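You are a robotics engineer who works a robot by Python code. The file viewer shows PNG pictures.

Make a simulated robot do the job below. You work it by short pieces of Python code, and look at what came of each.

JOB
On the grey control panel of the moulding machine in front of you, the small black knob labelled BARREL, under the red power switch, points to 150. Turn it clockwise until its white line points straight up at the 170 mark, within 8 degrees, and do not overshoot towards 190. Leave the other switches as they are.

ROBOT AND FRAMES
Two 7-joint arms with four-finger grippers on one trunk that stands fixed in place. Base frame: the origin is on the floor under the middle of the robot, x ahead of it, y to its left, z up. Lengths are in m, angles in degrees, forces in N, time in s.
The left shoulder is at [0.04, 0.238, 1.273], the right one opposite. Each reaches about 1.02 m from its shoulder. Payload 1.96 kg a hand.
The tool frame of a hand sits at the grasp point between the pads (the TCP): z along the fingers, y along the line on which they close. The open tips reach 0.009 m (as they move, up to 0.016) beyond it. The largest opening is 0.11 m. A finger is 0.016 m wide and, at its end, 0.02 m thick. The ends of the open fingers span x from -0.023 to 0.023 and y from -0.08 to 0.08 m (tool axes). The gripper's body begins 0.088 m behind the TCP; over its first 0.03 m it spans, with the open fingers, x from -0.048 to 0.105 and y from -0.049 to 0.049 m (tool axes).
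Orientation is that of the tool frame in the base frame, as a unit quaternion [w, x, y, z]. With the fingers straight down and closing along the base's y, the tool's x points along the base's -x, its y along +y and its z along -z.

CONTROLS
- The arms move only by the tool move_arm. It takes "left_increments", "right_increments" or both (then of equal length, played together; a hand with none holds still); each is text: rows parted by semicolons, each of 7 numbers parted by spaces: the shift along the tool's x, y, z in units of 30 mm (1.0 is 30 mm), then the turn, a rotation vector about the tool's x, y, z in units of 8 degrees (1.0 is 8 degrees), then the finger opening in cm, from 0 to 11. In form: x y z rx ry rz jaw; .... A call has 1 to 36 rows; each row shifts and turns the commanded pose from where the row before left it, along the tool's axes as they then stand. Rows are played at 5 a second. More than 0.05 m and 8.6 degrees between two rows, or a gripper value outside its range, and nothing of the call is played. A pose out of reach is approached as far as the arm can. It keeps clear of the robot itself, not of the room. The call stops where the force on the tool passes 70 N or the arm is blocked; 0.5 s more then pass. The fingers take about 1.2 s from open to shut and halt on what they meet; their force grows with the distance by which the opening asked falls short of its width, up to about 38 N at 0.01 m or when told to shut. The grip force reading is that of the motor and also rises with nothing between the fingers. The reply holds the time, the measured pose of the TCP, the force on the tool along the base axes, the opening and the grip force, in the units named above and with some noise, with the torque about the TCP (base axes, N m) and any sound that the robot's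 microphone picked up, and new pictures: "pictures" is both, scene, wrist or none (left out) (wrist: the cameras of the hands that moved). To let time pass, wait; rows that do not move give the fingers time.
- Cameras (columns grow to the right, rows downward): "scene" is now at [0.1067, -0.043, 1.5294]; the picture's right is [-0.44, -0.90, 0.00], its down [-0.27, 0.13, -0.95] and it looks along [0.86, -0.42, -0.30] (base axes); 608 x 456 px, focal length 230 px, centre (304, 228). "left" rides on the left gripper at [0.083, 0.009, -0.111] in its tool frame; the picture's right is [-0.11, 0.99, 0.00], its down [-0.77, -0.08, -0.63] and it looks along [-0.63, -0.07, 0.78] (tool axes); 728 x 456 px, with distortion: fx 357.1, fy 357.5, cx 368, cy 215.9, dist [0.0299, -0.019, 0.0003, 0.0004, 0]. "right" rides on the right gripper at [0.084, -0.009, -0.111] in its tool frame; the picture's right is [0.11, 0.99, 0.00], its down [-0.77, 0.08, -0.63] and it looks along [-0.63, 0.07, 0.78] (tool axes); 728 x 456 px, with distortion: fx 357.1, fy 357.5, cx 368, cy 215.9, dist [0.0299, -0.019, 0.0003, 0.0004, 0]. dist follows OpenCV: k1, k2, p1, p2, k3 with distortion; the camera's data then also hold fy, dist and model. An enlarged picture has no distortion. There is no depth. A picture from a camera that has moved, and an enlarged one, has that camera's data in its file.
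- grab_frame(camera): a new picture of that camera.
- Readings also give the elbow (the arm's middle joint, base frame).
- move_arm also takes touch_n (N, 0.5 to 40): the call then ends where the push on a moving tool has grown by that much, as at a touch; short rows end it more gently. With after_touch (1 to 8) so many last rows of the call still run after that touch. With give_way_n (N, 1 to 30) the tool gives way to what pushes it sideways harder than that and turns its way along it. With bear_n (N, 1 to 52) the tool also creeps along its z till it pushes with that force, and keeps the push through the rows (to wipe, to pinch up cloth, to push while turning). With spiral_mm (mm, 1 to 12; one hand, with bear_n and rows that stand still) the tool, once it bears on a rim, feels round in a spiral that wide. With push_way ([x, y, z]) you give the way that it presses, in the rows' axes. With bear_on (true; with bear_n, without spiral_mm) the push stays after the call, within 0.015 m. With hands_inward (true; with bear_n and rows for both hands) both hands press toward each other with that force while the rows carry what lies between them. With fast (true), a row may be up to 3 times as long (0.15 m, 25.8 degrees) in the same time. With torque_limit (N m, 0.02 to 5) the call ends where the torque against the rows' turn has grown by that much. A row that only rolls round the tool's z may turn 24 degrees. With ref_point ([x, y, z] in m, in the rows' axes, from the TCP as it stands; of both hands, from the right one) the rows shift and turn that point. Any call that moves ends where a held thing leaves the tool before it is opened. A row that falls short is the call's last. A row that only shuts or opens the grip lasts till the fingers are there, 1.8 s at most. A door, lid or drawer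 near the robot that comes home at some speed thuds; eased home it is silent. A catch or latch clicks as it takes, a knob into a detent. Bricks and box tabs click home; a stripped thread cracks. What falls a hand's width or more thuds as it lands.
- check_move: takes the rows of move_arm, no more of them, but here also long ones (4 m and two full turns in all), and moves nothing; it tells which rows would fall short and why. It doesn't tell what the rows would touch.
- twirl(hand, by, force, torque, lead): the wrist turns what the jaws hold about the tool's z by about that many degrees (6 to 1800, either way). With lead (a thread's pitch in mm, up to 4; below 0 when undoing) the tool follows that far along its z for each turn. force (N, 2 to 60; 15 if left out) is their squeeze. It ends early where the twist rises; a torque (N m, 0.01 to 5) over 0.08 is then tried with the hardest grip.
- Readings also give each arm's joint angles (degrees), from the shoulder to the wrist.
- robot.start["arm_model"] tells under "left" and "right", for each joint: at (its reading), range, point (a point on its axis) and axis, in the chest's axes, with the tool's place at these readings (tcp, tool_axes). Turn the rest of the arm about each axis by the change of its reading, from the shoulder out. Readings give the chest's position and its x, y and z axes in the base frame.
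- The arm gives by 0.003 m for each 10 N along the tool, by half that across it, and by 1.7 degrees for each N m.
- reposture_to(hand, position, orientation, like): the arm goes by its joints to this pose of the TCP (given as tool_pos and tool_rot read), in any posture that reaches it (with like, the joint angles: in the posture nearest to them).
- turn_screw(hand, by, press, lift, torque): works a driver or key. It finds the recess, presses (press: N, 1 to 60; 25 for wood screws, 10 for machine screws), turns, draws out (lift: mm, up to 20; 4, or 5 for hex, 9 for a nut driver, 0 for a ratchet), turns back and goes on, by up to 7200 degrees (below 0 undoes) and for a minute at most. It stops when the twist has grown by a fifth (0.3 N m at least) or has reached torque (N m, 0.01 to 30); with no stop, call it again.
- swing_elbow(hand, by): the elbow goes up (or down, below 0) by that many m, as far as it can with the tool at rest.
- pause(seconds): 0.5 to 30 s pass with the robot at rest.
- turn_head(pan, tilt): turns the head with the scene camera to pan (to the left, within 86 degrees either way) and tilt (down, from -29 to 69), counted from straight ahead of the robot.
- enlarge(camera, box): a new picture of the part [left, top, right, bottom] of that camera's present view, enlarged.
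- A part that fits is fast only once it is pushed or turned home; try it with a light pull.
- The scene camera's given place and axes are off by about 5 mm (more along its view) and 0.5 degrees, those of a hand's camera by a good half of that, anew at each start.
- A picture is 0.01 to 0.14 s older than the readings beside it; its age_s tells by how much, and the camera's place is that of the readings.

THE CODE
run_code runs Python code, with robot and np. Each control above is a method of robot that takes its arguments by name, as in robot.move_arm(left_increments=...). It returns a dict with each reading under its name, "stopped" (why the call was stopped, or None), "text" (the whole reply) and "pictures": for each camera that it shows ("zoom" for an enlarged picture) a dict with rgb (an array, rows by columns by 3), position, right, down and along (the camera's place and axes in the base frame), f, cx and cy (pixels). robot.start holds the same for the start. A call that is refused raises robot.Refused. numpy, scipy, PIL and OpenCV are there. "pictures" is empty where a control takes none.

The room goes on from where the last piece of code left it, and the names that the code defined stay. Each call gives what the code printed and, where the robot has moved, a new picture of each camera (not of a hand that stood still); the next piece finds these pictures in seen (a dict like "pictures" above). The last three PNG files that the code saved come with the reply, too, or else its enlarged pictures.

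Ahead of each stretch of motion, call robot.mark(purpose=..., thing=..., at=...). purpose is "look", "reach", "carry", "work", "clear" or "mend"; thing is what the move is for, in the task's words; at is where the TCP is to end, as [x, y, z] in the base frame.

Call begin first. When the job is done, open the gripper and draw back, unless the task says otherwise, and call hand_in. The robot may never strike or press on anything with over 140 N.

Request:
begin()

```text
The code runs in /workdir/runs/start0.
time: 0.0
left_tool_pos: [0.4407, 0.074, 1.2575]
left_tool_rot: [0.0, 0.069, 0.998, -0.001]
left_contact_force: [-0.6, -0.2, 0.0]
left_wrist_torque: [0.01, 0.01, 0.0]
left_gripper_width: 0.1103
left_grip_force: 0.0
left_joint angles: [112.1, 27.6, -82.6, 115.6, -105.0, 119.4, -137.7]
left_elbow: [0.4161, 0.4131, 1.4296]
right_tool_pos: [0.3807, -0.2335, 1.2558]
right_tool_rot: [0.0, 0.07, 0.998, 0.0]
right_contact_force: [0.3, 0.1, -0.4]
right_wrist_torque: [-0.03, 0.01, -0.02]
right_gripper_width: 0.1099
right_grip_force: 0.2
right_joint angles: [106.8, 49.9, -71.0, 130.3, -110.3, 134.7, -135.5]
right_elbow: [0.3326, -0.5543, 1.372]
chest position: [0.0001, -0.0003, 1.2728]
chest axes: [[1.0, 0.0, 0.0], [0.0, 1.0, 0.0], [0.0, 0.0, 1.0]]
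head pan, tilt: [-26.4, 17.3]
at 0 s; pictures: scene, right, left
```

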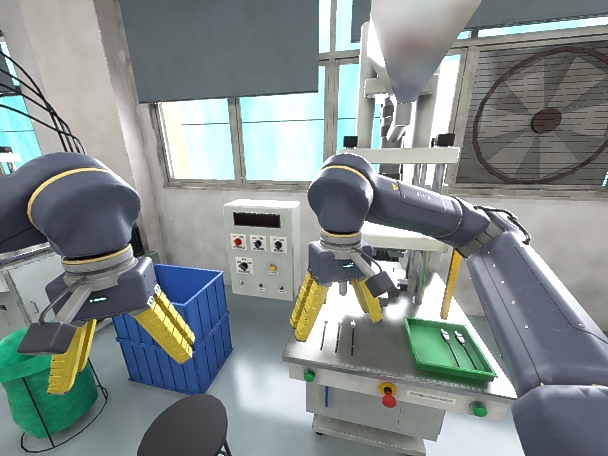

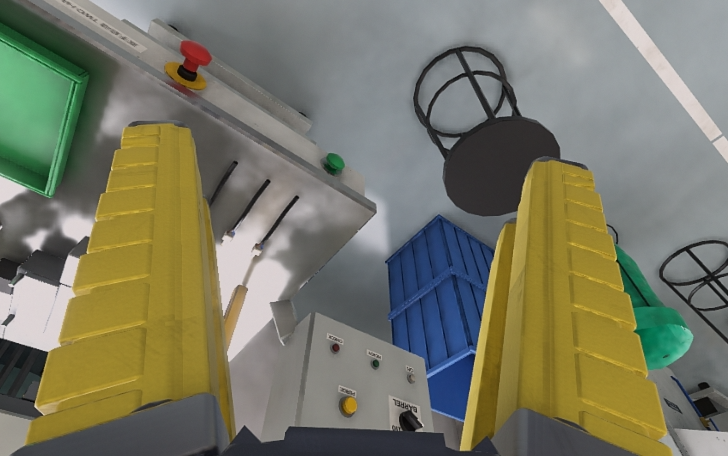

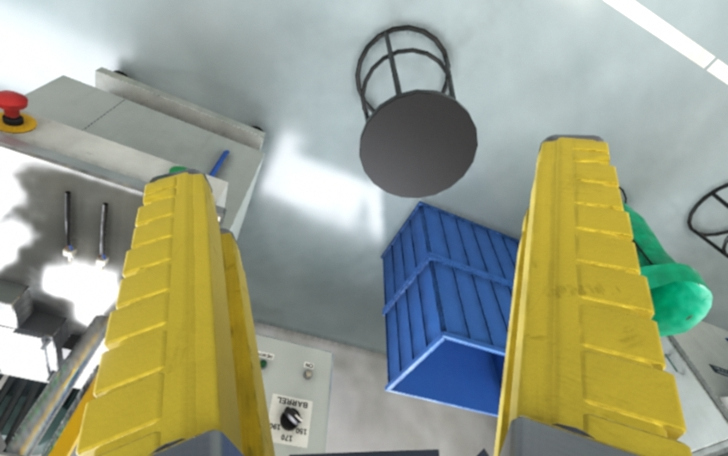

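```python
from PIL import Image
print(robot.start.keys())
for k,p in robot.start['pictures'].items():
    print(k,{a:b for a,b in p.items() if a!='rgb'})
z1=robot.enlarge(camera='scene',box=[210,190,330,310])
print(z1['text'])
z2=robot.enlarge(camera='scene',box=[224,246,264,286])
z3=robot.enlarge(camera='left',box=[240,340,360,456])
z4=robot.enlarge(camera='right',box=[300,310,446,456])
for i,z in enumerate([z1,z2,z3,z4]):
    p=z['pictures']['zoom']; print({a:b for a,b in p.items() if a!='rgb'},p['rgb'].shape)
    Image.fromarray(p['rgb']).save(f'z{i+1}.png')
print(robot.start['arm_model'])
```

```text
dict_keys(['stopped', 'text', 'time', 'left_tool_pos', 'left_tool_rot', 'left_contact_force', 'left_wrist_torque', 'left_gripper_width', 'left_grip_force', 'left_joint angles', 'left_elbow', 'right_tool_pos', 'right_tool_rot', 'right_contact_force', 'right_wrist_torque', 'right_gripper_width', 'right_grip_force', 'right_joint angles', 'right_elbow', 'chest position', 'chest axes', 'head pan, tilt', 'pictures', 'arm_model'])
scene {'position': array([ 0.1067, -0.043 ,  1.5294]), 'right': array([-0.4441, -0.896 ,  0.    ]), 'down': array([-0.2658,  0.1318, -0.955 ]), 'along': array([ 0.8556, -0.4241, -0.2967]), 'f': 230.3, 'cx': 304.0, 'cy': 228.0, 'age_s': 0.03}
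right {'position': array([ 0.2965, -0.2309,  1.3668]), 'right': array([0.0358, 0.9993, 0.0015]), 'down': array([ 0.7761, -0.0287,  0.6299]), 'along': array([ 0.6295, -0.0214, -0.7767]), 'f': 357.1, 'cx': 368.0, 'cy': 215.9, 'fy': 357.5, 'dist': array([ 0.0299, -0.019 ,  0.0003,  0.0004,  0.    ]), 'model': 'radial', 'age_s': 0.038}
left {'position': array([0.359 , 0.096 , 1.3688]), 'right': array([ 0.2426,  0.9702, -0.0028]), 'down': array([ 0.7548, -0.187 ,  0.6288]), 'along': array([ 0.6095, -0.1547, -0.7776]), 'f': 357.1, 'cx': 368.0, 'cy': 215.9, 'fy': 357.5, 'dist': array([ 0.0299, -0.019 ,  0.0003,  0.0004,  0.    ]), 'model': 'radial', 'age_s': 0.047}
3.80 times; it has an f, cx and cy of its own
{'position': array([ 0.1067, -0.043 ,  1.5294]), 'right': array([-0.4441, -0.896 ,  0.    ]), 'down': array([-0.2658,  0.1318, -0.955 ]), 'along': array([ 0.8556, -0.4241, -0.2967]), 'f': 875.1, 'cx': 433.2, 'cy': 144.4, 'age_s': 0.03} (456, 608, 3)
{'position': array([ 0.1067, -0.043 ,  1.5294]), 'right': array([-0.4441, -0.896 ,  0.    ]), 'down': array([-0.2658,  0.1318, -0.955 ]), 'along': array([ 0.8556, -0.4241, -0.2967]), 'f': 2625.4, 'cx': 988.0, 'cy': -205.2, 'age_s': 0.03} (456, 608, 3)
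{'position': array([0.359 , 0.096 , 1.3688]), 'right': array([ 0.2426,  0.9702, -0.0028]), 'down': array([ 0.7548, -0.187 ,  0.6288]), 'along': array([ 0.6095, -0.1547, -0.7776]), 'f': 1417.3, 'cx': 632.3, 'cy': -489.2, 'age_s': 0.047} (453, 728, 3)
{'position': array([ 0.2965, -0.2309,  1.3668]), 'right': array([0.0358, 0.9993, 0.0015]), 'down': array([ 0.7761, -0.0287,  0.6299]), 'along': array([ 0.6295, -0.0214, -0.7767]), 'f': 1126.2, 'cx': 348.3, 'cy': -295.6, 'age_s': 0.038} (453, 728, 3)
{'left': {'at': [112.11, 27.62, -82.56, 115.6, -105.04, 119.45, -137.66], 'range': [[-66.0, 170.0], [-23.0, 147.0], [-147.0, 147.0], [2.0, 144.0], [-164.0, 164.0], [-164.0, 164.0], [-172.0, 172.0]], 'point': [[0.04, 0.1611, 0.0], [0.04, 0.2383, 0.0], [0.149, 0.2999, 0.0443], [0.4157, 0.4144, 0.1573], [0.444, 0.3066, 0.1846], [0.4406, 0.0747, 0.2127], [0.4406, 0.0746, 0.1577]], 'axis': [[0.0, -1.0, 0.0], [-0.3764, 0.0, 0.9265], [-0.8209, -0.4636, -0.3335], [0.4288, -0.1148, -0.8961], [0.0145, 0.9926, -0.1202], [0.6663, 0.5545, 0.4986], [0.001, 0.0017, 1.0]], 'slides': [False, False, False, False, False, False, False], 'tcp': [0.4404, 0.0743, -0.0152], 'tool_axes': [[-0.9905, 0.1378, 0.0007], [0.1378, 0.9905, -0.0018], [-0.001, -0.0017, -1.0]]}, 'right': {'at': [106.78, 49.9, -70.96, 130.3, -110.25, 134.67, -135.5], 'range': [[-66.0, 170.0], [-23.0, 147.0], [-147.0, 147.0], [2.0, 144.0], [-164.0, 164.0], [-164.0, 164.0], [-172.0, 172.0]], 'point': [[0.04, -0.1611, 0.0], [0.04, -0.2383, 0.0], [0.1219, -0.3399, 0.0247], [0.3327, -0.5567, 0.0995], [0.3673, -0.4575, 0.1458], [0.3807, -0.2335, 0.2106], [0.3807, -0.2335, 0.1556]], 'axis': [[0.0, -1.0, 0.0], [0.2887, 0.0, -0.9574], [0.6167, -0.7649, 0.186], [-0.5119, -0.2102, 0.8329], [0.0572, 0.9591, 0.2772], [-0.5143, 0.6967, -0.5001], [0.0001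, 0.0002, -1.0]], 'slides': [False, False, False, False, False, False, False], 'tcp': [0.3807, -0.2335, -0.0173], 'tool_axes': [[-0.9901, 0.1402, -0.0001], [0.1401, 0.9901, 0.0002], [0.0001, 0.0002, -1.0]]}}
at 0 s; pictures: z2.png, z3.png, z4.png
```

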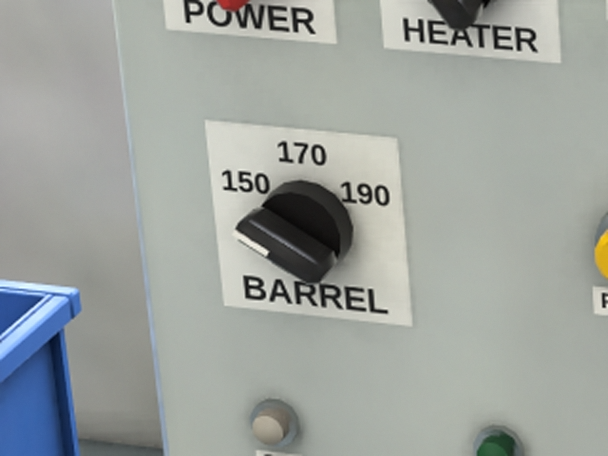

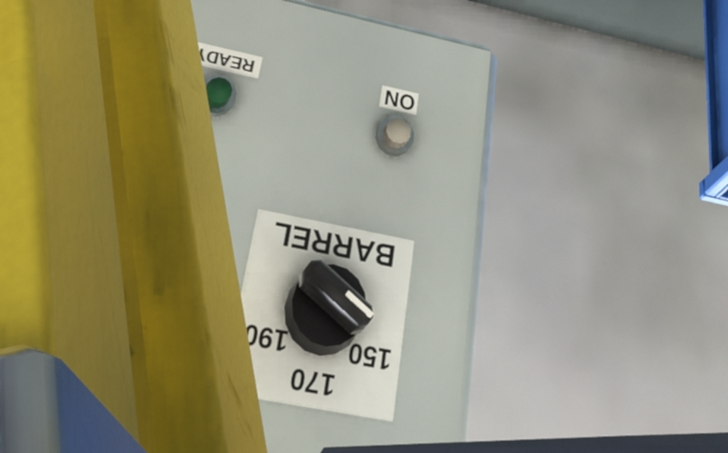

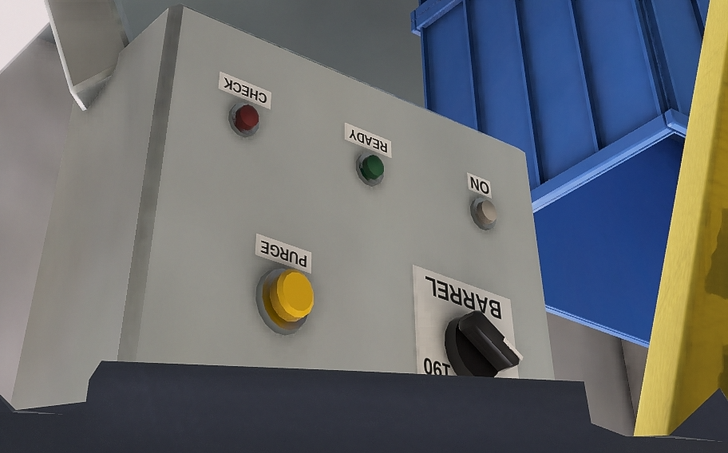

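View /workdir/runs/start0/z1.png

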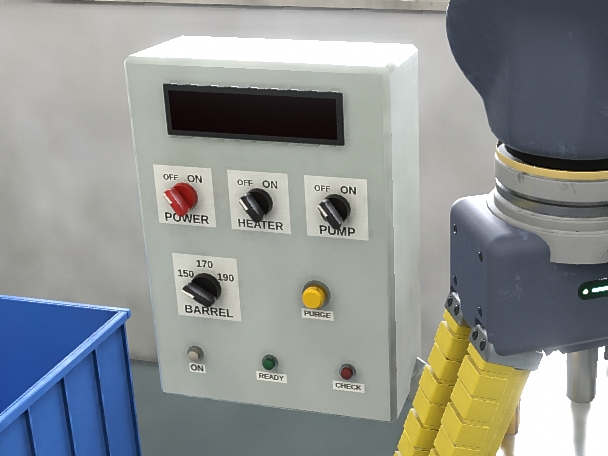

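```python
P1,P2,P3,P4=[z['pictures']['zoom'] for z in (z1,z2,z3,z4)]
def ray(p,u,v):
    d=p['along']+p['right']*(u-p['cx'])/p['f']+p['down']*(v-p['cy'])/p.get('fy',p['f'])
    return p['position'],d/np.linalg.norm(d)
def tri(*obs):
    A=np.zeros((3,3));b=np.zeros(3);R=[ray(*o) for o in obs]
    for o,d in R:
        M=np.eye(3)-np.outer(d,d);A+=M;b+=M@o
    x=np.linalg.solve(A,b)
    return x,[round(1000*np.linalg.norm(np.cross(x-o,d)),1) for o,d in R]
np.set_printoptions(precision=4,suppress=True)
pts={
'TL':[(P2,205,120),(P3,393,421)],
'BL':[(P2,224,305),(P3,414,240),(P4,511,299)],
'BR':[(P2,413,326),(P3,258,209),(P4,413,265)],
'ON':[(P2,270,427),(P3,398,132),(P4,487,212)],
'READY':[(P1,269,363),(P3,219,93),(P4,373,167)],
'CHECK':[(P1,346,373),(P4,247,117)],
'PURGE':[(P1,313,297),(P4,295,294)],
'pBL':[(P1,162,392),(P3,493,52),(P4,526,152)],
'pBR':[(P1,391,421),(P4,182,6)],
'line_in':[(P2,268,254),(P3,347,293)],
'line_out':[(P2,236,233),(P3,371,314)],
}
X={}
for k,o in pts.items():
    X[k],e=tri(*o);print(k,X[k],e)
```

```text
TL [ 1.0114 -0.1759  1.137 ] [np.float64(0.6), np.float64(0.6)]
BL [ 0.9759 -0.1645  1.0785] [np.float64(7.0), np.float64(3.5), np.float64(3.7)]
BR [ 0.9318 -0.2211  1.0782] [np.float64(6.7), np.float64(3.1), np.float64(3.8)]
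ON [ 0.9644 -0.1744  1.0328] [np.float64(7.2), np.float64(3.6), np.float64(3.8)]
READY [ 0.9124 -0.2423  1.0322] [np.float64(7.3), np.float64(3.2), np.float64(4.3)]
CHECK [ 0.8222 -0.3017  1.0551] [np.float64(3.1), np.float64(3.1)]
PURGE [ 0.8387 -0.276   1.136 ] [np.float64(3.5), np.float64(3.5)]
pBL [ 0.9962 -0.1419  0.9779] [np.float64(7.1), np.float64(3.6), np.float64(3.7)]
pBR [ 0.789  -0.3354  1.0106] [np.float64(3.1), np.float64(3.1)]
line_in [ 0.9684 -0.1867  1.1004] [np.float64(0.2), np.float64(0.2)]
line_out [ 0.9773 -0.1779  1.1065] [np.float64(0.2), np.float64(0.2)]
at 0 s; pictures: none, as the robot has not moved
```

```python
for k in ['BL','BR','ON','READY','pBL']:
    o=pts[k]
    print(k,'LR',tri(o[1],o[2]),'SL',tri(o[0],o[1]),'SR',tri(o[0],o[2]))
z5=robot.enlarge(camera='scene',box=[215,226,310,302])
P5=z5['pictures']['zoom'];print({a:b for a,b in P5.items() if a!='rgb'})
Image.fromarray(P5['rgb']).resize((1216,912),Image.LANCZOS).save('z5.png')
```

```text
BL LR (array([ 0.9752, -0.1608,  1.0781]), [np.float64(0.3), np.float64(0.3)]) SL (array([ 1.0146, -0.1771,  1.0596]), [np.float64(0.5), np.float64(0.5)]) SR (array([ 0.9402, -0.1654,  1.0959]), [np.float64(2.6), np.float64(2.6)])
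BR LR (array([ 0.9304, -0.2173,  1.0781]), [np.float64(0.3), np.float64(0.3)]) SL (array([ 0.9623, -0.2346,  1.0624]), [np.float64(0.7), np.float64(0.7)]) SR (array([ 0.8954, -0.2189,  1.0969]), [np.float64(2.5), np.float64(2.5)])
ON LR (array([ 0.9637, -0.1707,  1.0323]), [np.float64(0.3), np.float64(0.3)]) SL (array([ 1.0031, -0.1878,  1.0112]), [np.float64(1.0), np.float64(1.0)]) SR (array([ 0.9263, -0.1748,  1.054 ]), [np.float64(2.4), np.float64(2.4)])
READY LR (array([ 0.9104, -0.2382,  1.0319]), [np.float64(0.1), np.float64(0.1)]) SL (array([ 0.9421, -0.2568,  1.0147]), [np.float64(1.8), np.float64(1.8)]) SR (array([ 0.8728, -0.2385,  1.0558]), [np.float64(3.2), np.float64(3.2)])
pBL LR (array([ 0.996 , -0.1384,  0.977 ]), [np.float64(0.2), np.float64(0.2)]) SL (array([ 1.0391, -0.1539,  0.9522]), [np.float64(1.2), np.float64(1.2)]) SR (array([ 0.9587, -0.1439,  1.0004]), [np.float64(2.5), np.float64(2.5)])
{'position': array([ 0.1067, -0.043 ,  1.5294]), 'right': array([-0.4441, -0.896 ,  0.    ]), 'down': array([-0.2658,  0.1318, -0.955 ]), 'along': array([ 0.8556, -0.4241, -0.2967]), 'f': 1381.8, 'cx': 553.0, 'cy': 12.0, 'age_s': 0.03}
at 0 s; pictures: z5.png
```

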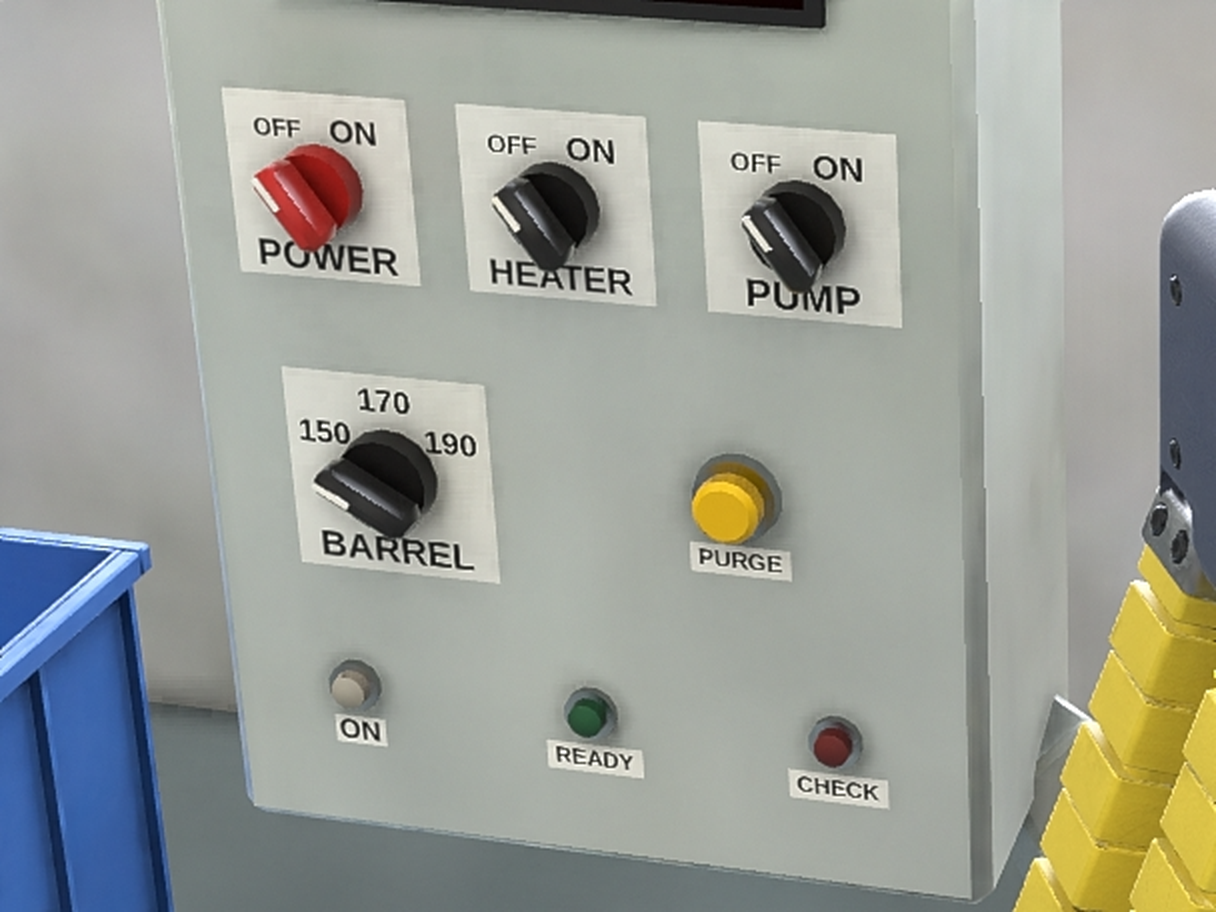

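```python
from scipy.optimize import least_squares
from scipy.spatial.transform import Rotation as Rot
def proj(p,x,dp=np.zeros(3),dr=np.zeros(3)):
    Rm=Rot.from_rotvec(dr).as_matrix()
    d=Rm.T@(x-p['position']-dp)
    z=d@p['along']
    return np.array([p['cx']+p['f']*(d@p['right'])/z,p['cy']+p.get('fy',p['f'])*(d@p['down'])/z])
# rects: corners TL,TR,BR,BL
h=lambda *a:[None if q is None else (q[0]/2,q[1]/2) for q in a]
rects={
'BARREL':[('s',P2,[(205,120),(398,138),(413,326),(224,305)]),('l',P3,[(393,421),None,(258,209),(414,240)]),('r',P4,[None,None,(413,265),(511,299)])],
'POWER':[('s',P5,h((222,87),(405,100),(421,287),(241,271)))],
'HEATER':[('s',P5,h((455,104),(646,117),(657,307),(470,290)))],
'PUMP':[('s',P5,h((698,121),(896,135),(902,328),(708,311)))],
'PURGE':[('s',P5,h((690,541),(790,551),(792,582),(692,571))),('r',P4,[(311,274),(255,257),(256,234),(311,253)])],
'ON':[('s',P5,h((335,714),(385,720),(387,747),(337,741))),('l',P3,[(416,115),(379,107),(383,85),(419,94)]),('r',P4,[(492,199),(467,190),(466,172),(491,181)])],
'READY':[('s',P5,h((547,739),(642,750),(644,779),(549,767))),('l',P3,[(259,78),None,None,(263,57)]),('r',P4,[(391,158),(344,141),(344,122),(391,141)])],
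'CHECK':[('s',P5,h((789,769),(887,780),(888,809),(790,797))),('r',P4,[(270,109),(218,90),(220,71),(271,92)])],
}
names=list(rects)
def frame(psi):
    n=np.array([np.cos(psi),np.sin(psi),0]);r=np.array([np.sin(psi),-np.cos(psi),0]);return n,r,np.array([0,0,1.])
def res(q):
    n,r,u=frame(q[0]);D=q[1];out=[]
    cam={c:(q[2+6*i:5+6*i],q[5+6*i:8+6*i]) for i,c in enumerate('slr')}
    for j,k in enumerate(names):
        a0,a1,b0,b1=q[20+4*j:24+4*j]
        C=[(a0,b1),(a1,b1),(a1,b0),(a0,b0)]
        for c,p,uv in rects[k]:
            for (a,b),w in zip(C,uv):
                if w is not None: out+=list((proj(p,D*n+a*r+b*u,*cam[c])-w)/0.7)
    for c,sp,sr in (('s',.005,.5),('l',.003,.3),('r',.003,.3)):
        out+=list(cam[c][0]/sp)+list(cam[c][1]/np.radians(sr))
    return np.array(out)
psi=np.radians(-38);n,r,u=frame(psi)
q0=[psi,X['BL']@n]+[0]*18
for k in names:q0+=[X['BL']@r,X['BL']@r+.07,1.08,1.15]
s=least_squares(res,q0,x_scale=0.01);q=s.x
cov=np.linalg.inv(s.jac.T@s.jac)
print(np.degrees(q[0]),np.degrees(cov[0,0]**.5),q[1],cov[1,1]**.5,s.cost,len(s.fun))
for i,c in enumerate('slr'):print(c,q[2+6*i:5+6*i],np.degrees(q[5+6*i:8+6*i]))
n,r,u=frame(q[0])
for j,k in enumerate(names):
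    a0,a1,b0,b1=q[20+4*j:24+4*j];print(k,a1-a0,b1-b0,q[1]*n+(a0+a1)/2*r+(b0+b1)/2*u,(a0+a1)/2)
cam={c:(q[2+6*i:5+6*i],q[5+6*i:8+6*i]) for i,c in enumerate('slr')}
def corr(p,c):
    Rm=Rot.from_rotvec(c[1]).as_matrix();o=dict(p);o['position']=p['position']+c[0]
    for k in('right','down','along'):o[k]=Rm@p[k]
    return o
C2,C3,C4=corr(P2,cam['s']),corr(P3,cam['l']),corr(P4,cam['r'])
Lc=q[1]*n+(q[20]+q[21])/2*r+(q[22]+q[23])/2*u
for k,o in {'in':[(C2,268,254),(C3,347,293)],'out':[(C2,236,233),(C3,371,314)]}.items():
    x,e=tri(*o);print(k,x,(x-Lc)@np.array([n,r,u]).T,e)
```

```text
-38.481707923624654 0.36942843731505515 0.8525578760311696 0.008432637612024736 17.870714064972677 136
s [-0.0022  0.0067  0.0022] [ 0.38    0.1777 -0.0102]
l [-0.001  -0.0021  0.0006] [-0.1382  0.0432 -0.165 ]
r [ 0.0018 -0.0003 -0.0014] [ 0.0905 -0.0405  0.1862]
BARREL 0.07089543250903879 0.07099095275287715 [ 0.9396 -0.188   1.1197] -0.4375003166993403
POWER 0.06243766437953713 0.06277925302832732 [ 0.949  -0.1763  1.219 ] -0.4525289157270981
HEATER 0.06267015471551901 0.06261546524887107 [ 0.8997 -0.2383  1.219 ] -0.3732776562482669
PUMP 0.06259721364660459 0.06274161548639778 [ 0.8503 -0.3004  1.2188] -0.2939064771035491
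PURGE 0.03358096053480786 0.010899823542446008 [ 0.8656 -0.2812  1.1015] -0.3184888206302166
ON 0.01855530442107367 0.010831034661684447 [ 0.9519 -0.1726  1.0223] -0.45725325022018565
READY 0.033689814317040545 0.010777365691845064 [ 0.8995 -0.2385  1.0218] -0.37306330681253563
CHECK 0.03341570745006556 0.010851148994515336 [ 0.8471 -0.3044  1.0213] -0.2888278151304777
in [ 0.9214 -0.1702  1.121 ] [-0.0254 -0.0026  0.0013] [np.float64(0.3), np.float64(0.3)]
out [ 0.9292 -0.1618  1.1269] [-0.0245 -0.0141  0.0072] [np.float64(0.1), np.float64(0.1)]
at 0 s; pictures: none, as the robot has not moved
```

```python
def q2R(qq):return Rot.from_quat([qq[1],qq[2],qq[3],qq[0]])
def toolR(ang,n=n,r=r,u=u):
    # ang: pointer angle, clockwise from up as seen from the front; tool x is opposite to the pointer
    a=np.radians(ang);x=-(np.cos(a)*u+np.sin(a)*r);return Rot.from_matrix(np.array([x,np.cross(n,x),n]).T)
def rows_from(poses,p0,R0):
    out=[]
    for p,R,j in poses:
        d=R0.inv().apply(p-p0)/0.03;w=np.degrees((R0.inv()*R).as_rotvec())/8
        out.append(' '.join(f'{v:.4f}' for v in [*d,*w])+f' {j:.2f}');p0,R0=p,R
    return '; '.join(out)
def line(p0,R0,j0,p1,R1,j1,N,ease=True):
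    w=(R0.inv()*R1).as_rotvec();o=[]
    for i in range(1,N+1):
        t=i/N
        if ease:t=0.5*t+0.5*t*t*(3-2*t)
        o.append((p0+(p1-p0)*t,R0*Rot.from_rotvec(w*t),j0+(j1-j0)*t))
    return o
p0=np.array(robot.start['right_tool_pos']);R0=q2R(robot.start['right_tool_rot'])
Rg=toolR(-60);pre=Lc-0.10*n;pg=Lc-0.027*n
print(np.degrees((R0.inv()*Rg).magnitude()),pre,pg)
path=line(p0,R0,11,pre,Rg,4,20)
full=path+line(pre,Rg,4,pg,Rg,4,4)+line(pg,Rg,4,pg,toolR(0),4,10)
c=robot.check_move(right_increments=rows_from(full,p0,R0));print(c['text'])
for p,R,j in path[::2]:print(p,p-0.228*R.as_matrix()[:,2])
za=robot.enlarge(camera='scene',box=[10,260,210,410]);zb=robot.enlarge(camera='scene',box=[270,240,410,350])
```

```text
93.72716786012735 [ 0.8613 -0.1258  1.1197] [ 0.9185 -0.1712  1.1197]
right hand would fall short: row 19, 20 (row 19: joint 3, 5 at its end (1 is at the shoulder); short by 0.007 m and 2.0 degrees; another posture of the arm reaches the last pose)
[ 0.3945 -0.2304  1.2519] [ 0.3882 -0.2222  1.4797]
[ 0.4313 -0.2222  1.2415] [ 0.408  -0.1923  1.4663]
[ 0.4783 -0.2116  1.2282] [ 0.4328 -0.1557  1.4444]
[ 0.5325 -0.1995  1.2128] [ 0.4615 -0.1163  1.4129]
[ 0.591  -0.1864  1.1962] [ 0.4936 -0.0782  1.3717]
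[ 0.651  -0.1729  1.1793] [ 0.5286 -0.045   1.3229]
[ 0.7095 -0.1598  1.1627] [ 0.566 -0.019  1.27 ]
[ 0.7637 -0.1477  1.1473] [ 0.604  -0.001   1.2178]
[ 0.8107 -0.1372  1.134 ] [0.6402 0.0097 1.1709]
[ 0.8476 -0.1289  1.1236] [0.6709 0.0149 1.1336]
at 0 s; pictures: scene, 008_zoom.png, 009_zoom.png
```

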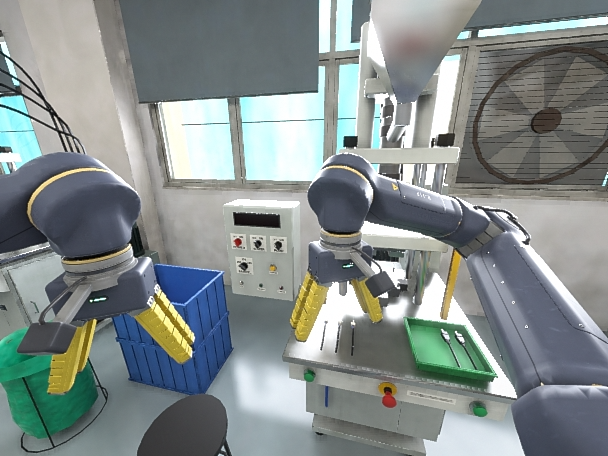

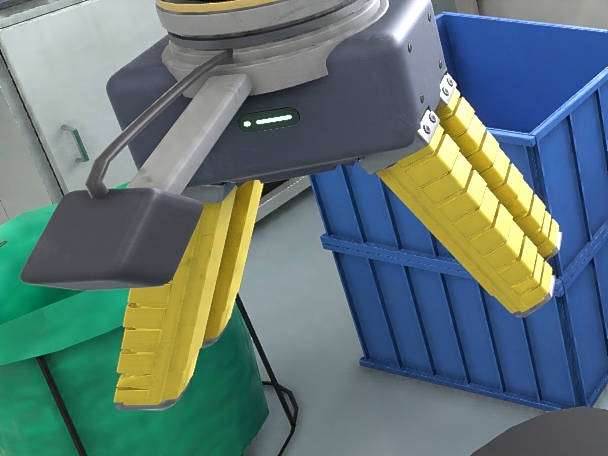

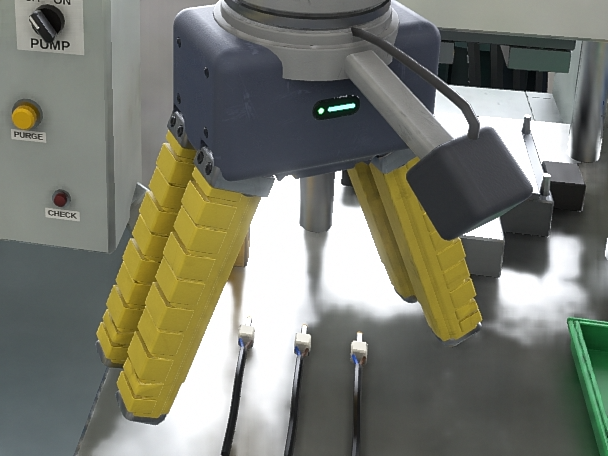

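```python
AM=robot.start['arm_model'];chest=np.array(robot.start['chest position'])
def fk(hand,qd):
    m=AM[hand];Rm=np.eye(3);t=np.zeros(3);P=[]
    for i in range(7):
        a=np.array(m['axis'][i]);a/=np.linalg.norm(a);p=np.array(m['point'][i])
        P.append(Rm@p+t+chest)
        Ri=Rot.from_rotvec(a*np.radians(qd[i]-m['at'][i])).as_matrix()
        t=Rm@(p-Ri@p)+t;Rm=Rm@Ri
    return Rm@np.array(m['tcp'])+t+chest,Rot.from_matrix(Rm@np.array(m['tool_axes']).T),P
def ik(hand,p,R,qi,w=1e-3):
    rg=np.array(AM[hand]['range'])
    def f(x):
        a,b,_=fk(hand,x);return np.r_[(a-p)*1000,np.degrees((b*R.inv()).as_rotvec())*3,w*(x-qi)]
    s=least_squares(f,np.clip(qi,rg[:,0]+1,rg[:,1]-1),bounds=(rg[:,0],rg[:,1]),max_nfev=60)
    return s.x,np.linalg.norm(s.fun[:6])
np.set_printoptions(precision=3,suppress=True,linewidth=160)
qq=np.array(AM['right']['at'])
for p,R,j in full:
    qq,e=ik('right',p,R,qq,.02);print(qq.round(0),round(e,1),fk('right',qq)[2][3])
rng=np.random.default_rng(0)
for hand in('right','left'):
  for ang in(-60,120):
    rg=np.array(AM[hand]['range']);print(hand,ang)
    for k in range(10):
        x,e=ik(hand,pg,toolR(ang),rng.uniform(rg[:,0],rg[:,1])*.8,.02)
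        if e<1:print('  ',x.round(0),fk(hand,x)[2][3])
```

```text
[ 108.   48.  -74.  129. -113.  135. -137.] 0.0 [ 0.339 -0.549  1.379]
[ 109.   47.  -77.  128. -117.  135. -139.] 0.0 [ 0.347 -0.538  1.387]
[ 111.   45.  -81.  127. -121.  135. -140.] 0.0 [ 0.355 -0.526  1.396]
[ 112.   42.  -85.  126. -125.  135. -142.] 0.0 [ 0.364 -0.511  1.406]
[ 113.   39.  -89.  124. -130.  134. -143.] 0.0 [ 0.374 -0.494  1.415]
[ 114.   36.  -94.  122. -134.  133. -145.] 0.0 [ 0.384 -0.475  1.424]
[ 115.   33.  -98.  120. -139.  132. -146.] 0.0 [ 0.394 -0.454  1.431]
[ 115.   30. -102.  117. -143.  131. -147.] 0.0 [ 0.405 -0.432  1.436]
[ 115.   26. -107.  114. -148.  129. -147.] 0.0 [ 0.416 -0.408  1.438]
[ 115.   23. -111.  111. -152.  128. -148.] 0.0 [ 0.426 -0.383  1.438]
[ 114.   19. -115.  107. -157.  126. -148.] 0.0 [ 0.436 -0.358  1.435]
[ 113.   16. -118.  103. -161.  125. -148.] 0.0 [ 0.445 -0.333  1.428]
[ 112.   13. -122.   98. -164.  123. -148.] 0.0 [ 0.453 -0.308  1.421]
[ 112.    8. -127.   93. -164.  118. -145.] 0.0 [ 0.458 -0.278  1.418]
[ 111.    4. -133.   88. -164.  114. -143.] 0.0 [ 0.462 -0.248  1.411]
[ 110.    1. -137.   83. -164.  110. -141.] 0.0 [ 0.465 -0.222  1.4  ]
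[ 108.   -3. -142.   77. -164.  107. -140.] 0.0 [ 0.467 -0.198  1.385]
[ 106.   -5. -146.   72. -164.  105. -139.] 0.0 [ 0.469 -0.178  1.369]
[ 104.   -7. -147.   67. -164.  103. -140.] 4.2 [ 0.471 -0.167  1.35 ]
[ 102.   -8. -147.   61. -164.  101. -141.] 10.1 [ 0.473 -0.16   1.333]
[ 101.   -7. -147.   59. -164.   98. -142.] 9.6 [ 0.474 -0.164  1.326]
[  99.   -7. -147.   55. -164.   95. -142.] 8.3 [ 0.477 -0.17   1.314]
[  97.   -6. -147.   50. -164.   92. -142.] 6.4 [ 0.478 -0.174  1.301]
[  96.   -6. -147.   47. -164.   89. -142.] 4.8 [ 0.479 -0.176  1.29 ]
[  96.   -6. -147.   47. -164.   89. -139.] 4.8 [ 0.479 -0.176  1.29 ]
[  96.   -6. -147.   47. -164.   89. -133.] 4.8 [ 0.479 -0.176  1.29 ]
[  96.   -6. -147.   47. -164.   89. -127.] 4.8 [ 0.479 -0.176  1.29 ]
[  96.   -6. -147.   47. -164.   89. -120.] 4.8 [ 0.479 -0.176  1.29 ]
[  96.   -6. -147.   47. -164.   89. -112.] 4.8 [ 0.479 -0.176  1.29 ]
[  96.   -6. -147.   47. -164.   89. -105.] 4.7 [ 0.479 -0.176  1.29 ]
[  96.   -6. -147.   47. -164.   89.  -98.] 4.7 [ 0.479 -0.176  1.29 ]
[  96.   -6. -147.   47. -164.   89.  -92.] 4.7 [ 0.479 -0.176  1.29 ]
[  96.   -6. -147.   47. -164.   89.  -86.] 4.7 [ 0.479 -0.176  1.29 ]
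[  96.   -6. -147.   47. -164.   89.  -82.] 4.7 [ 0.479 -0.176  1.29 ]
right -60
   [ 57. -23.  15.  48. -89. -52.  26.] [ 0.401 -0.074  1.074]
   [ 57. -23.  15.  48. -89. -52.  26.] [ 0.401 -0.074  1.074]
   [ 57. -23.  15.  48. -89. -52.  26.] [ 0.401 -0.074  1.074]
   [ 56. -21.   9.  48. -82. -56.  26.] [ 0.404 -0.087  1.068]
right 120
   [  62.   -2.  -44.   48.  -25.  -85. -136.] [ 0.441 -0.2    1.087]
   [ 61.  -4. -39.  48. 102.  83.  -6.] [ 0.437 -0.19   1.081]
   [ 57. -23.  15.  48.  63.  52.  -2.] [ 0.401 -0.074  1.074]
   [ 57. -23.  15.  48.  63.  52.  -2.] [ 0.401 -0.074  1.074]
   [  64.   -0.  -50.   48.  -18.  -88. -132.] [ 0.447 -0.21   1.097]
   [ 58.  -8. -26.  48.  94.  76.  -7.] [ 0.427 -0.164  1.068]
   [ 57. -10. -20.  48.  90.  72.  -7.] [ 0.422 -0.151  1.064]
left -60
   [  62.  -13.  -30.   38. -114.   15. -172.] [0.432 0.125 1.099]
   [ 70.  -5. -65.  38. 130.   1. -13.] [0.457 0.167 1.138]
   [  70.   -6.  -63.   38. -164.    1.  -81.] [0.456 0.165 1.135]
   [ 70.  -5. -64.  38. -17.  -1. 134.] [0.456 0.166 1.137]
   [  60.  -23.    5.   38. -134.   29.  164.] [0.41  0.068 1.096]
   [ 70.  -6. -64.  38.  -3.  -1. 119.] [0.456 0.166 1.136]
   [ 70.  -5. -65.  38. -28.  -1. 145.] [0.456 0.166 1.137]
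left 120
   [  69.   -6.  -62.   38. -140.    1.   74.] [0.455 0.165 1.134]
   [ 70.  -5. -65.  38. 145.   1. 152.] [0.457 0.167 1.138]
   [ 70.  -5. -65.  38. 146.   1. 151.] [0.457 0.167 1.138]
   [ 70.  -5. -64.  38. -12.  -1. -51.] [0.456 0.166 1.137]
   [  66.   -8.  -49.   38. -105.    7.   23.] [0.446 0.151 1.117]
   [  69.   -6.  -62.   38.   49.   -1. -115.] [0.455 0.164 1.133]
at 0 s; pictures: none, as the robot has not moved
```

```python
p0=np.array(robot.start['left_tool_pos']);R0=q2R(robot.start['left_tool_rot'])
print(np.degrees((R0.inv()*Rg).magnitude()))
path=line(p0,R0,11,pre,Rg,4,18)
full=path+line(pre,Rg,4,pg,Rg,4,4)+line(pg,Rg,4,pg,toolR(0),4,10)
c=robot.check_move(left_increments=rows_from(full,p0,R0));print(c['text']);print({k:v for k,v in c.items() if k not in('text','pictures')})
qq=np.array(AM['left']['at'])
for p,R,j in full:
    qq,e=ik('left',p,R,qq,.02);print(qq.round(0),round(e,1),fk('left',qq)[2][3])
```

```text
93.61491705836333
every row is in reach
{'stopped': None, 'every row is in reach': ''}
[ 111.   28.  -82.  115. -107.  117. -136.] 0.0 [0.418 0.416 1.421]
[ 109.   28.  -81.  115. -109.  114. -135.] 0.0 [0.422 0.418 1.41 ]
[ 107.   28.  -80.  114. -111.  111. -133.] 0.0 [0.426 0.42  1.395]
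[ 104.   29.  -79.  113. -114.  106. -131.] 0.0 [0.43  0.422 1.378]
[ 101.   29.  -78.  113. -118.  102. -128.] 0.0 [0.434 0.423 1.359]
[  98.   29.  -77.  112. -122.   97. -126.] 0.0 [0.438 0.423 1.336]
[  94.   29.  -76.  111. -126.   91. -123.] 0.0 [0.442 0.422 1.312]
[  90.   28.  -74.  109. -131.   85. -120.] 0.0 [0.445 0.418 1.285]
[  86.   27.  -73.  107. -136.   79. -117.] 0.0 [0.448 0.412 1.255]
[  82.   26.  -71.  104. -141.   73. -114.] 0.0 [0.449 0.403 1.225]
[  77.   24.  -69.  101. -146.   66. -112.] 0.0 [0.449 0.39  1.194]
[  73.   22.  -67.   97. -150.   60. -109.] 0.0 [0.448 0.374 1.163]
[  69.   19.  -64.   93. -155.   53. -107.] 0.0 [0.445 0.355 1.134]
[  66.   16.  -61.   88. -158.   45. -105.] 0.0 [0.441 0.332 1.108]
[  63.   13.  -58.   82. -161.   38. -104.] 0.0 [0.437 0.307 1.086]
[  60.    9.  -55.   77. -163.   31. -103.] 0.0 [0.433 0.282 1.07 ]
[  59.    6.  -53.   71. -164.   24. -102.] 0.0 [0.429 0.258 1.06 ]
[  58.    3.  -51.   66. -164.   19. -102.] 0.0 [0.427 0.238 1.055]
[  60.    2.  -52.   62. -162.   16. -102.] 0.0 [0.433 0.225 1.067]
[  63.   -1.  -54.   54. -159.   12. -101.] 0.0 [0.442 0.206 1.087]
[  66.   -3.  -58.   46. -154.    6.  -99.] 0.0 [0.45  0.184 1.112]
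[  70.   -6.  -63.   38. -150.    1.  -95.] 0.0 [0.455 0.165 1.134]
[  70.   -6.  -63.   38. -152.    1.  -97.] 0.0 [0.455 0.165 1.135]
[  70.   -6.  -63.   38. -155.    1. -100.] 0.0 [0.455 0.165 1.135]
[  70.   -6.  -63.   38. -158.    1. -103.] 0.0 [0.456 0.165 1.135]
[  70.   -6.  -63.   38. -162.    1. -106.] 0.0 [0.456 0.165 1.135]
[  70.   -6.  -63.   38. -164.    1. -111.] 0.0 [0.456 0.165 1.135]
[  70.   -6.  -63.   38. -164.    1. -118.] 0.0 [0.456 0.165 1.135]
[  70.   -6.  -63.   38. -164.    1. -126.] 0.0 [0.456 0.165 1.135]
[  70.   -6.  -63.   38. -164.    1. -132.] 0.0 [0.456 0.165 1.135]
[  70.   -6.  -63.   38. -164.    1. -137.] 0.0 [0.456 0.165 1.135]
[  70.   -6.  -63.   38. -164.    1. -141.] 0.0 [0.456 0.165 1.135]
at 0 s; pictures: scene
```

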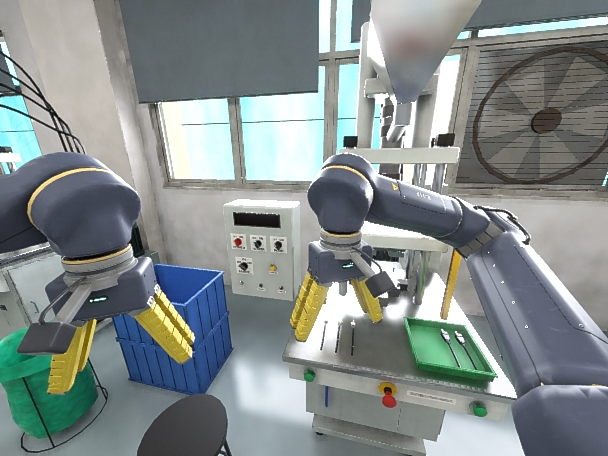

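```python
robot.mark(purpose='reach',thing='BARREL knob',at=pre.tolist())
m1=robot.move_arm(left_increments=rows_from(path,p0,R0),pictures='wrist');print(m1['text'])
```

```text
time: 4.1
left_tool_pos: [0.8584, -0.1243, 1.1198]
left_tool_rot: [0.46, -0.13, 0.696, -0.536]
left_contact_force: [0.3, 1.5, 0.5]
left_wrist_torque: [0.02, 0.01, -0.02]
left_gripper_width: 0.0413
left_grip_force: 3.0
left_joint angles: [56.6, 2.4, -47.2, 66.3, -158.5, 19.7, -111.2]
left_elbow: [0.4223, 0.2327, 1.0494]
right_tool_pos: [0.3806, -0.2333, 1.2559]
right_tool_rot: [0.0, 0.069, 0.998, 0.0]
right_contact_force: [-0.8, 0.0, -0.3]
right_wrist_torque: [0.02, -0.04, -0.04]
right_gripper_width: 0.1099
right_grip_force: 0.2
right_joint angles: [106.8, 49.9, -71.0, 130.3, -110.3, 134.7, -135.5]
right_elbow: [0.3326, -0.5543, 1.372]
left joints allow a turn about the tool's z of: [70.0, -100.0]
chest position: [0.0, -0.0002, 1.2728]
chest axes: [[1.0, 0.0001, 0.0001], [-0.0001, 1.0, -0.0001], [-0.0001, 0.0001, 1.0]]
head pan, tilt: [-26.4, 17.3]
at 4 s; pictures: scene, left
```

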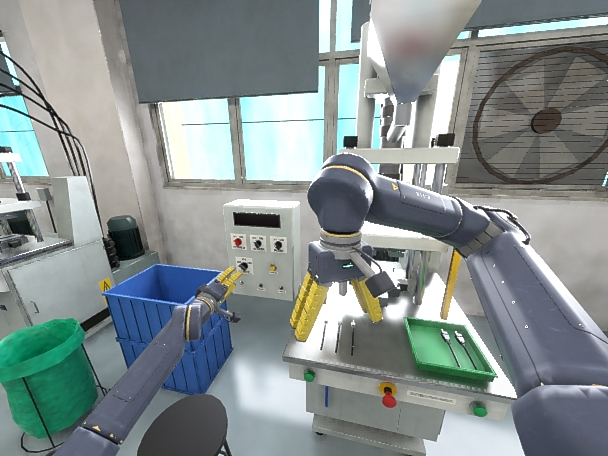

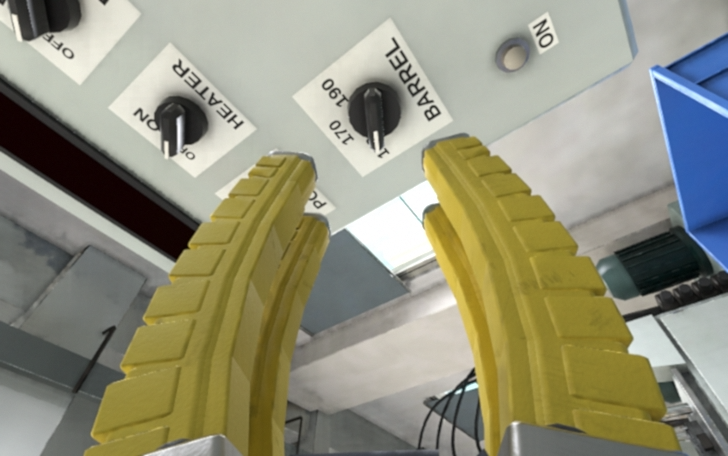

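```python
za=robot.enlarge(camera='left',box=[280,10,470,185]);PA=za['pictures']['zoom']
zb=robot.enlarge(camera='left',box=[334,75,414,160]);PB=zb['pictures']['zoom']
zc=robot.enlarge(camera='left',box=[95,30,270,190]);PC=zc['pictures']['zoom']
for nme,p in(('a',PA),('b',PB),('c',PC)):
    print({a:b for a,b in p.items() if a!='rgb'},p['rgb'].shape)
    im=Image.fromarray(p['rgb']);im.resize((im.width*2,im.height*2),Image.LANCZOS).save(nme+'.png')
```

```text
{'position': array([ 0.731, -0.107,  1.07 ]), 'right': array([ 0.37 ,  0.46 , -0.807]), 'down': array([-0.096,  0.883,  0.459]), 'along': array([ 0.924, -0.092,  0.371]), 'f': 933.8, 'cx': 345.7, 'cy': 533.8, 'age_s': 0.016} (453, 728, 3)
{'position': array([ 0.731, -0.107,  1.07 ]), 'right': array([ 0.37 ,  0.46 , -0.807]), 'down': array([-0.096,  0.883,  0.459]), 'along': array([ 0.924, -0.092,  0.371]), 'f': 1917.3, 'cx': 331.8, 'cy': 752.7, 'age_s': 0.016} (453, 728, 3)
{'position': array([ 0.731, -0.107,  1.07 ]), 'right': array([ 0.37 ,  0.46 , -0.807]), 'down': array([-0.096,  0.883,  0.459]), 'along': array([ 0.924, -0.092,  0.371]), 'f': 1020.2, 'cx': 889.1, 'cy': 526.5, 'age_s': 0.016} (453, 728, 3)
at 4 s; pictures: a.png, b.png, c.png
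```

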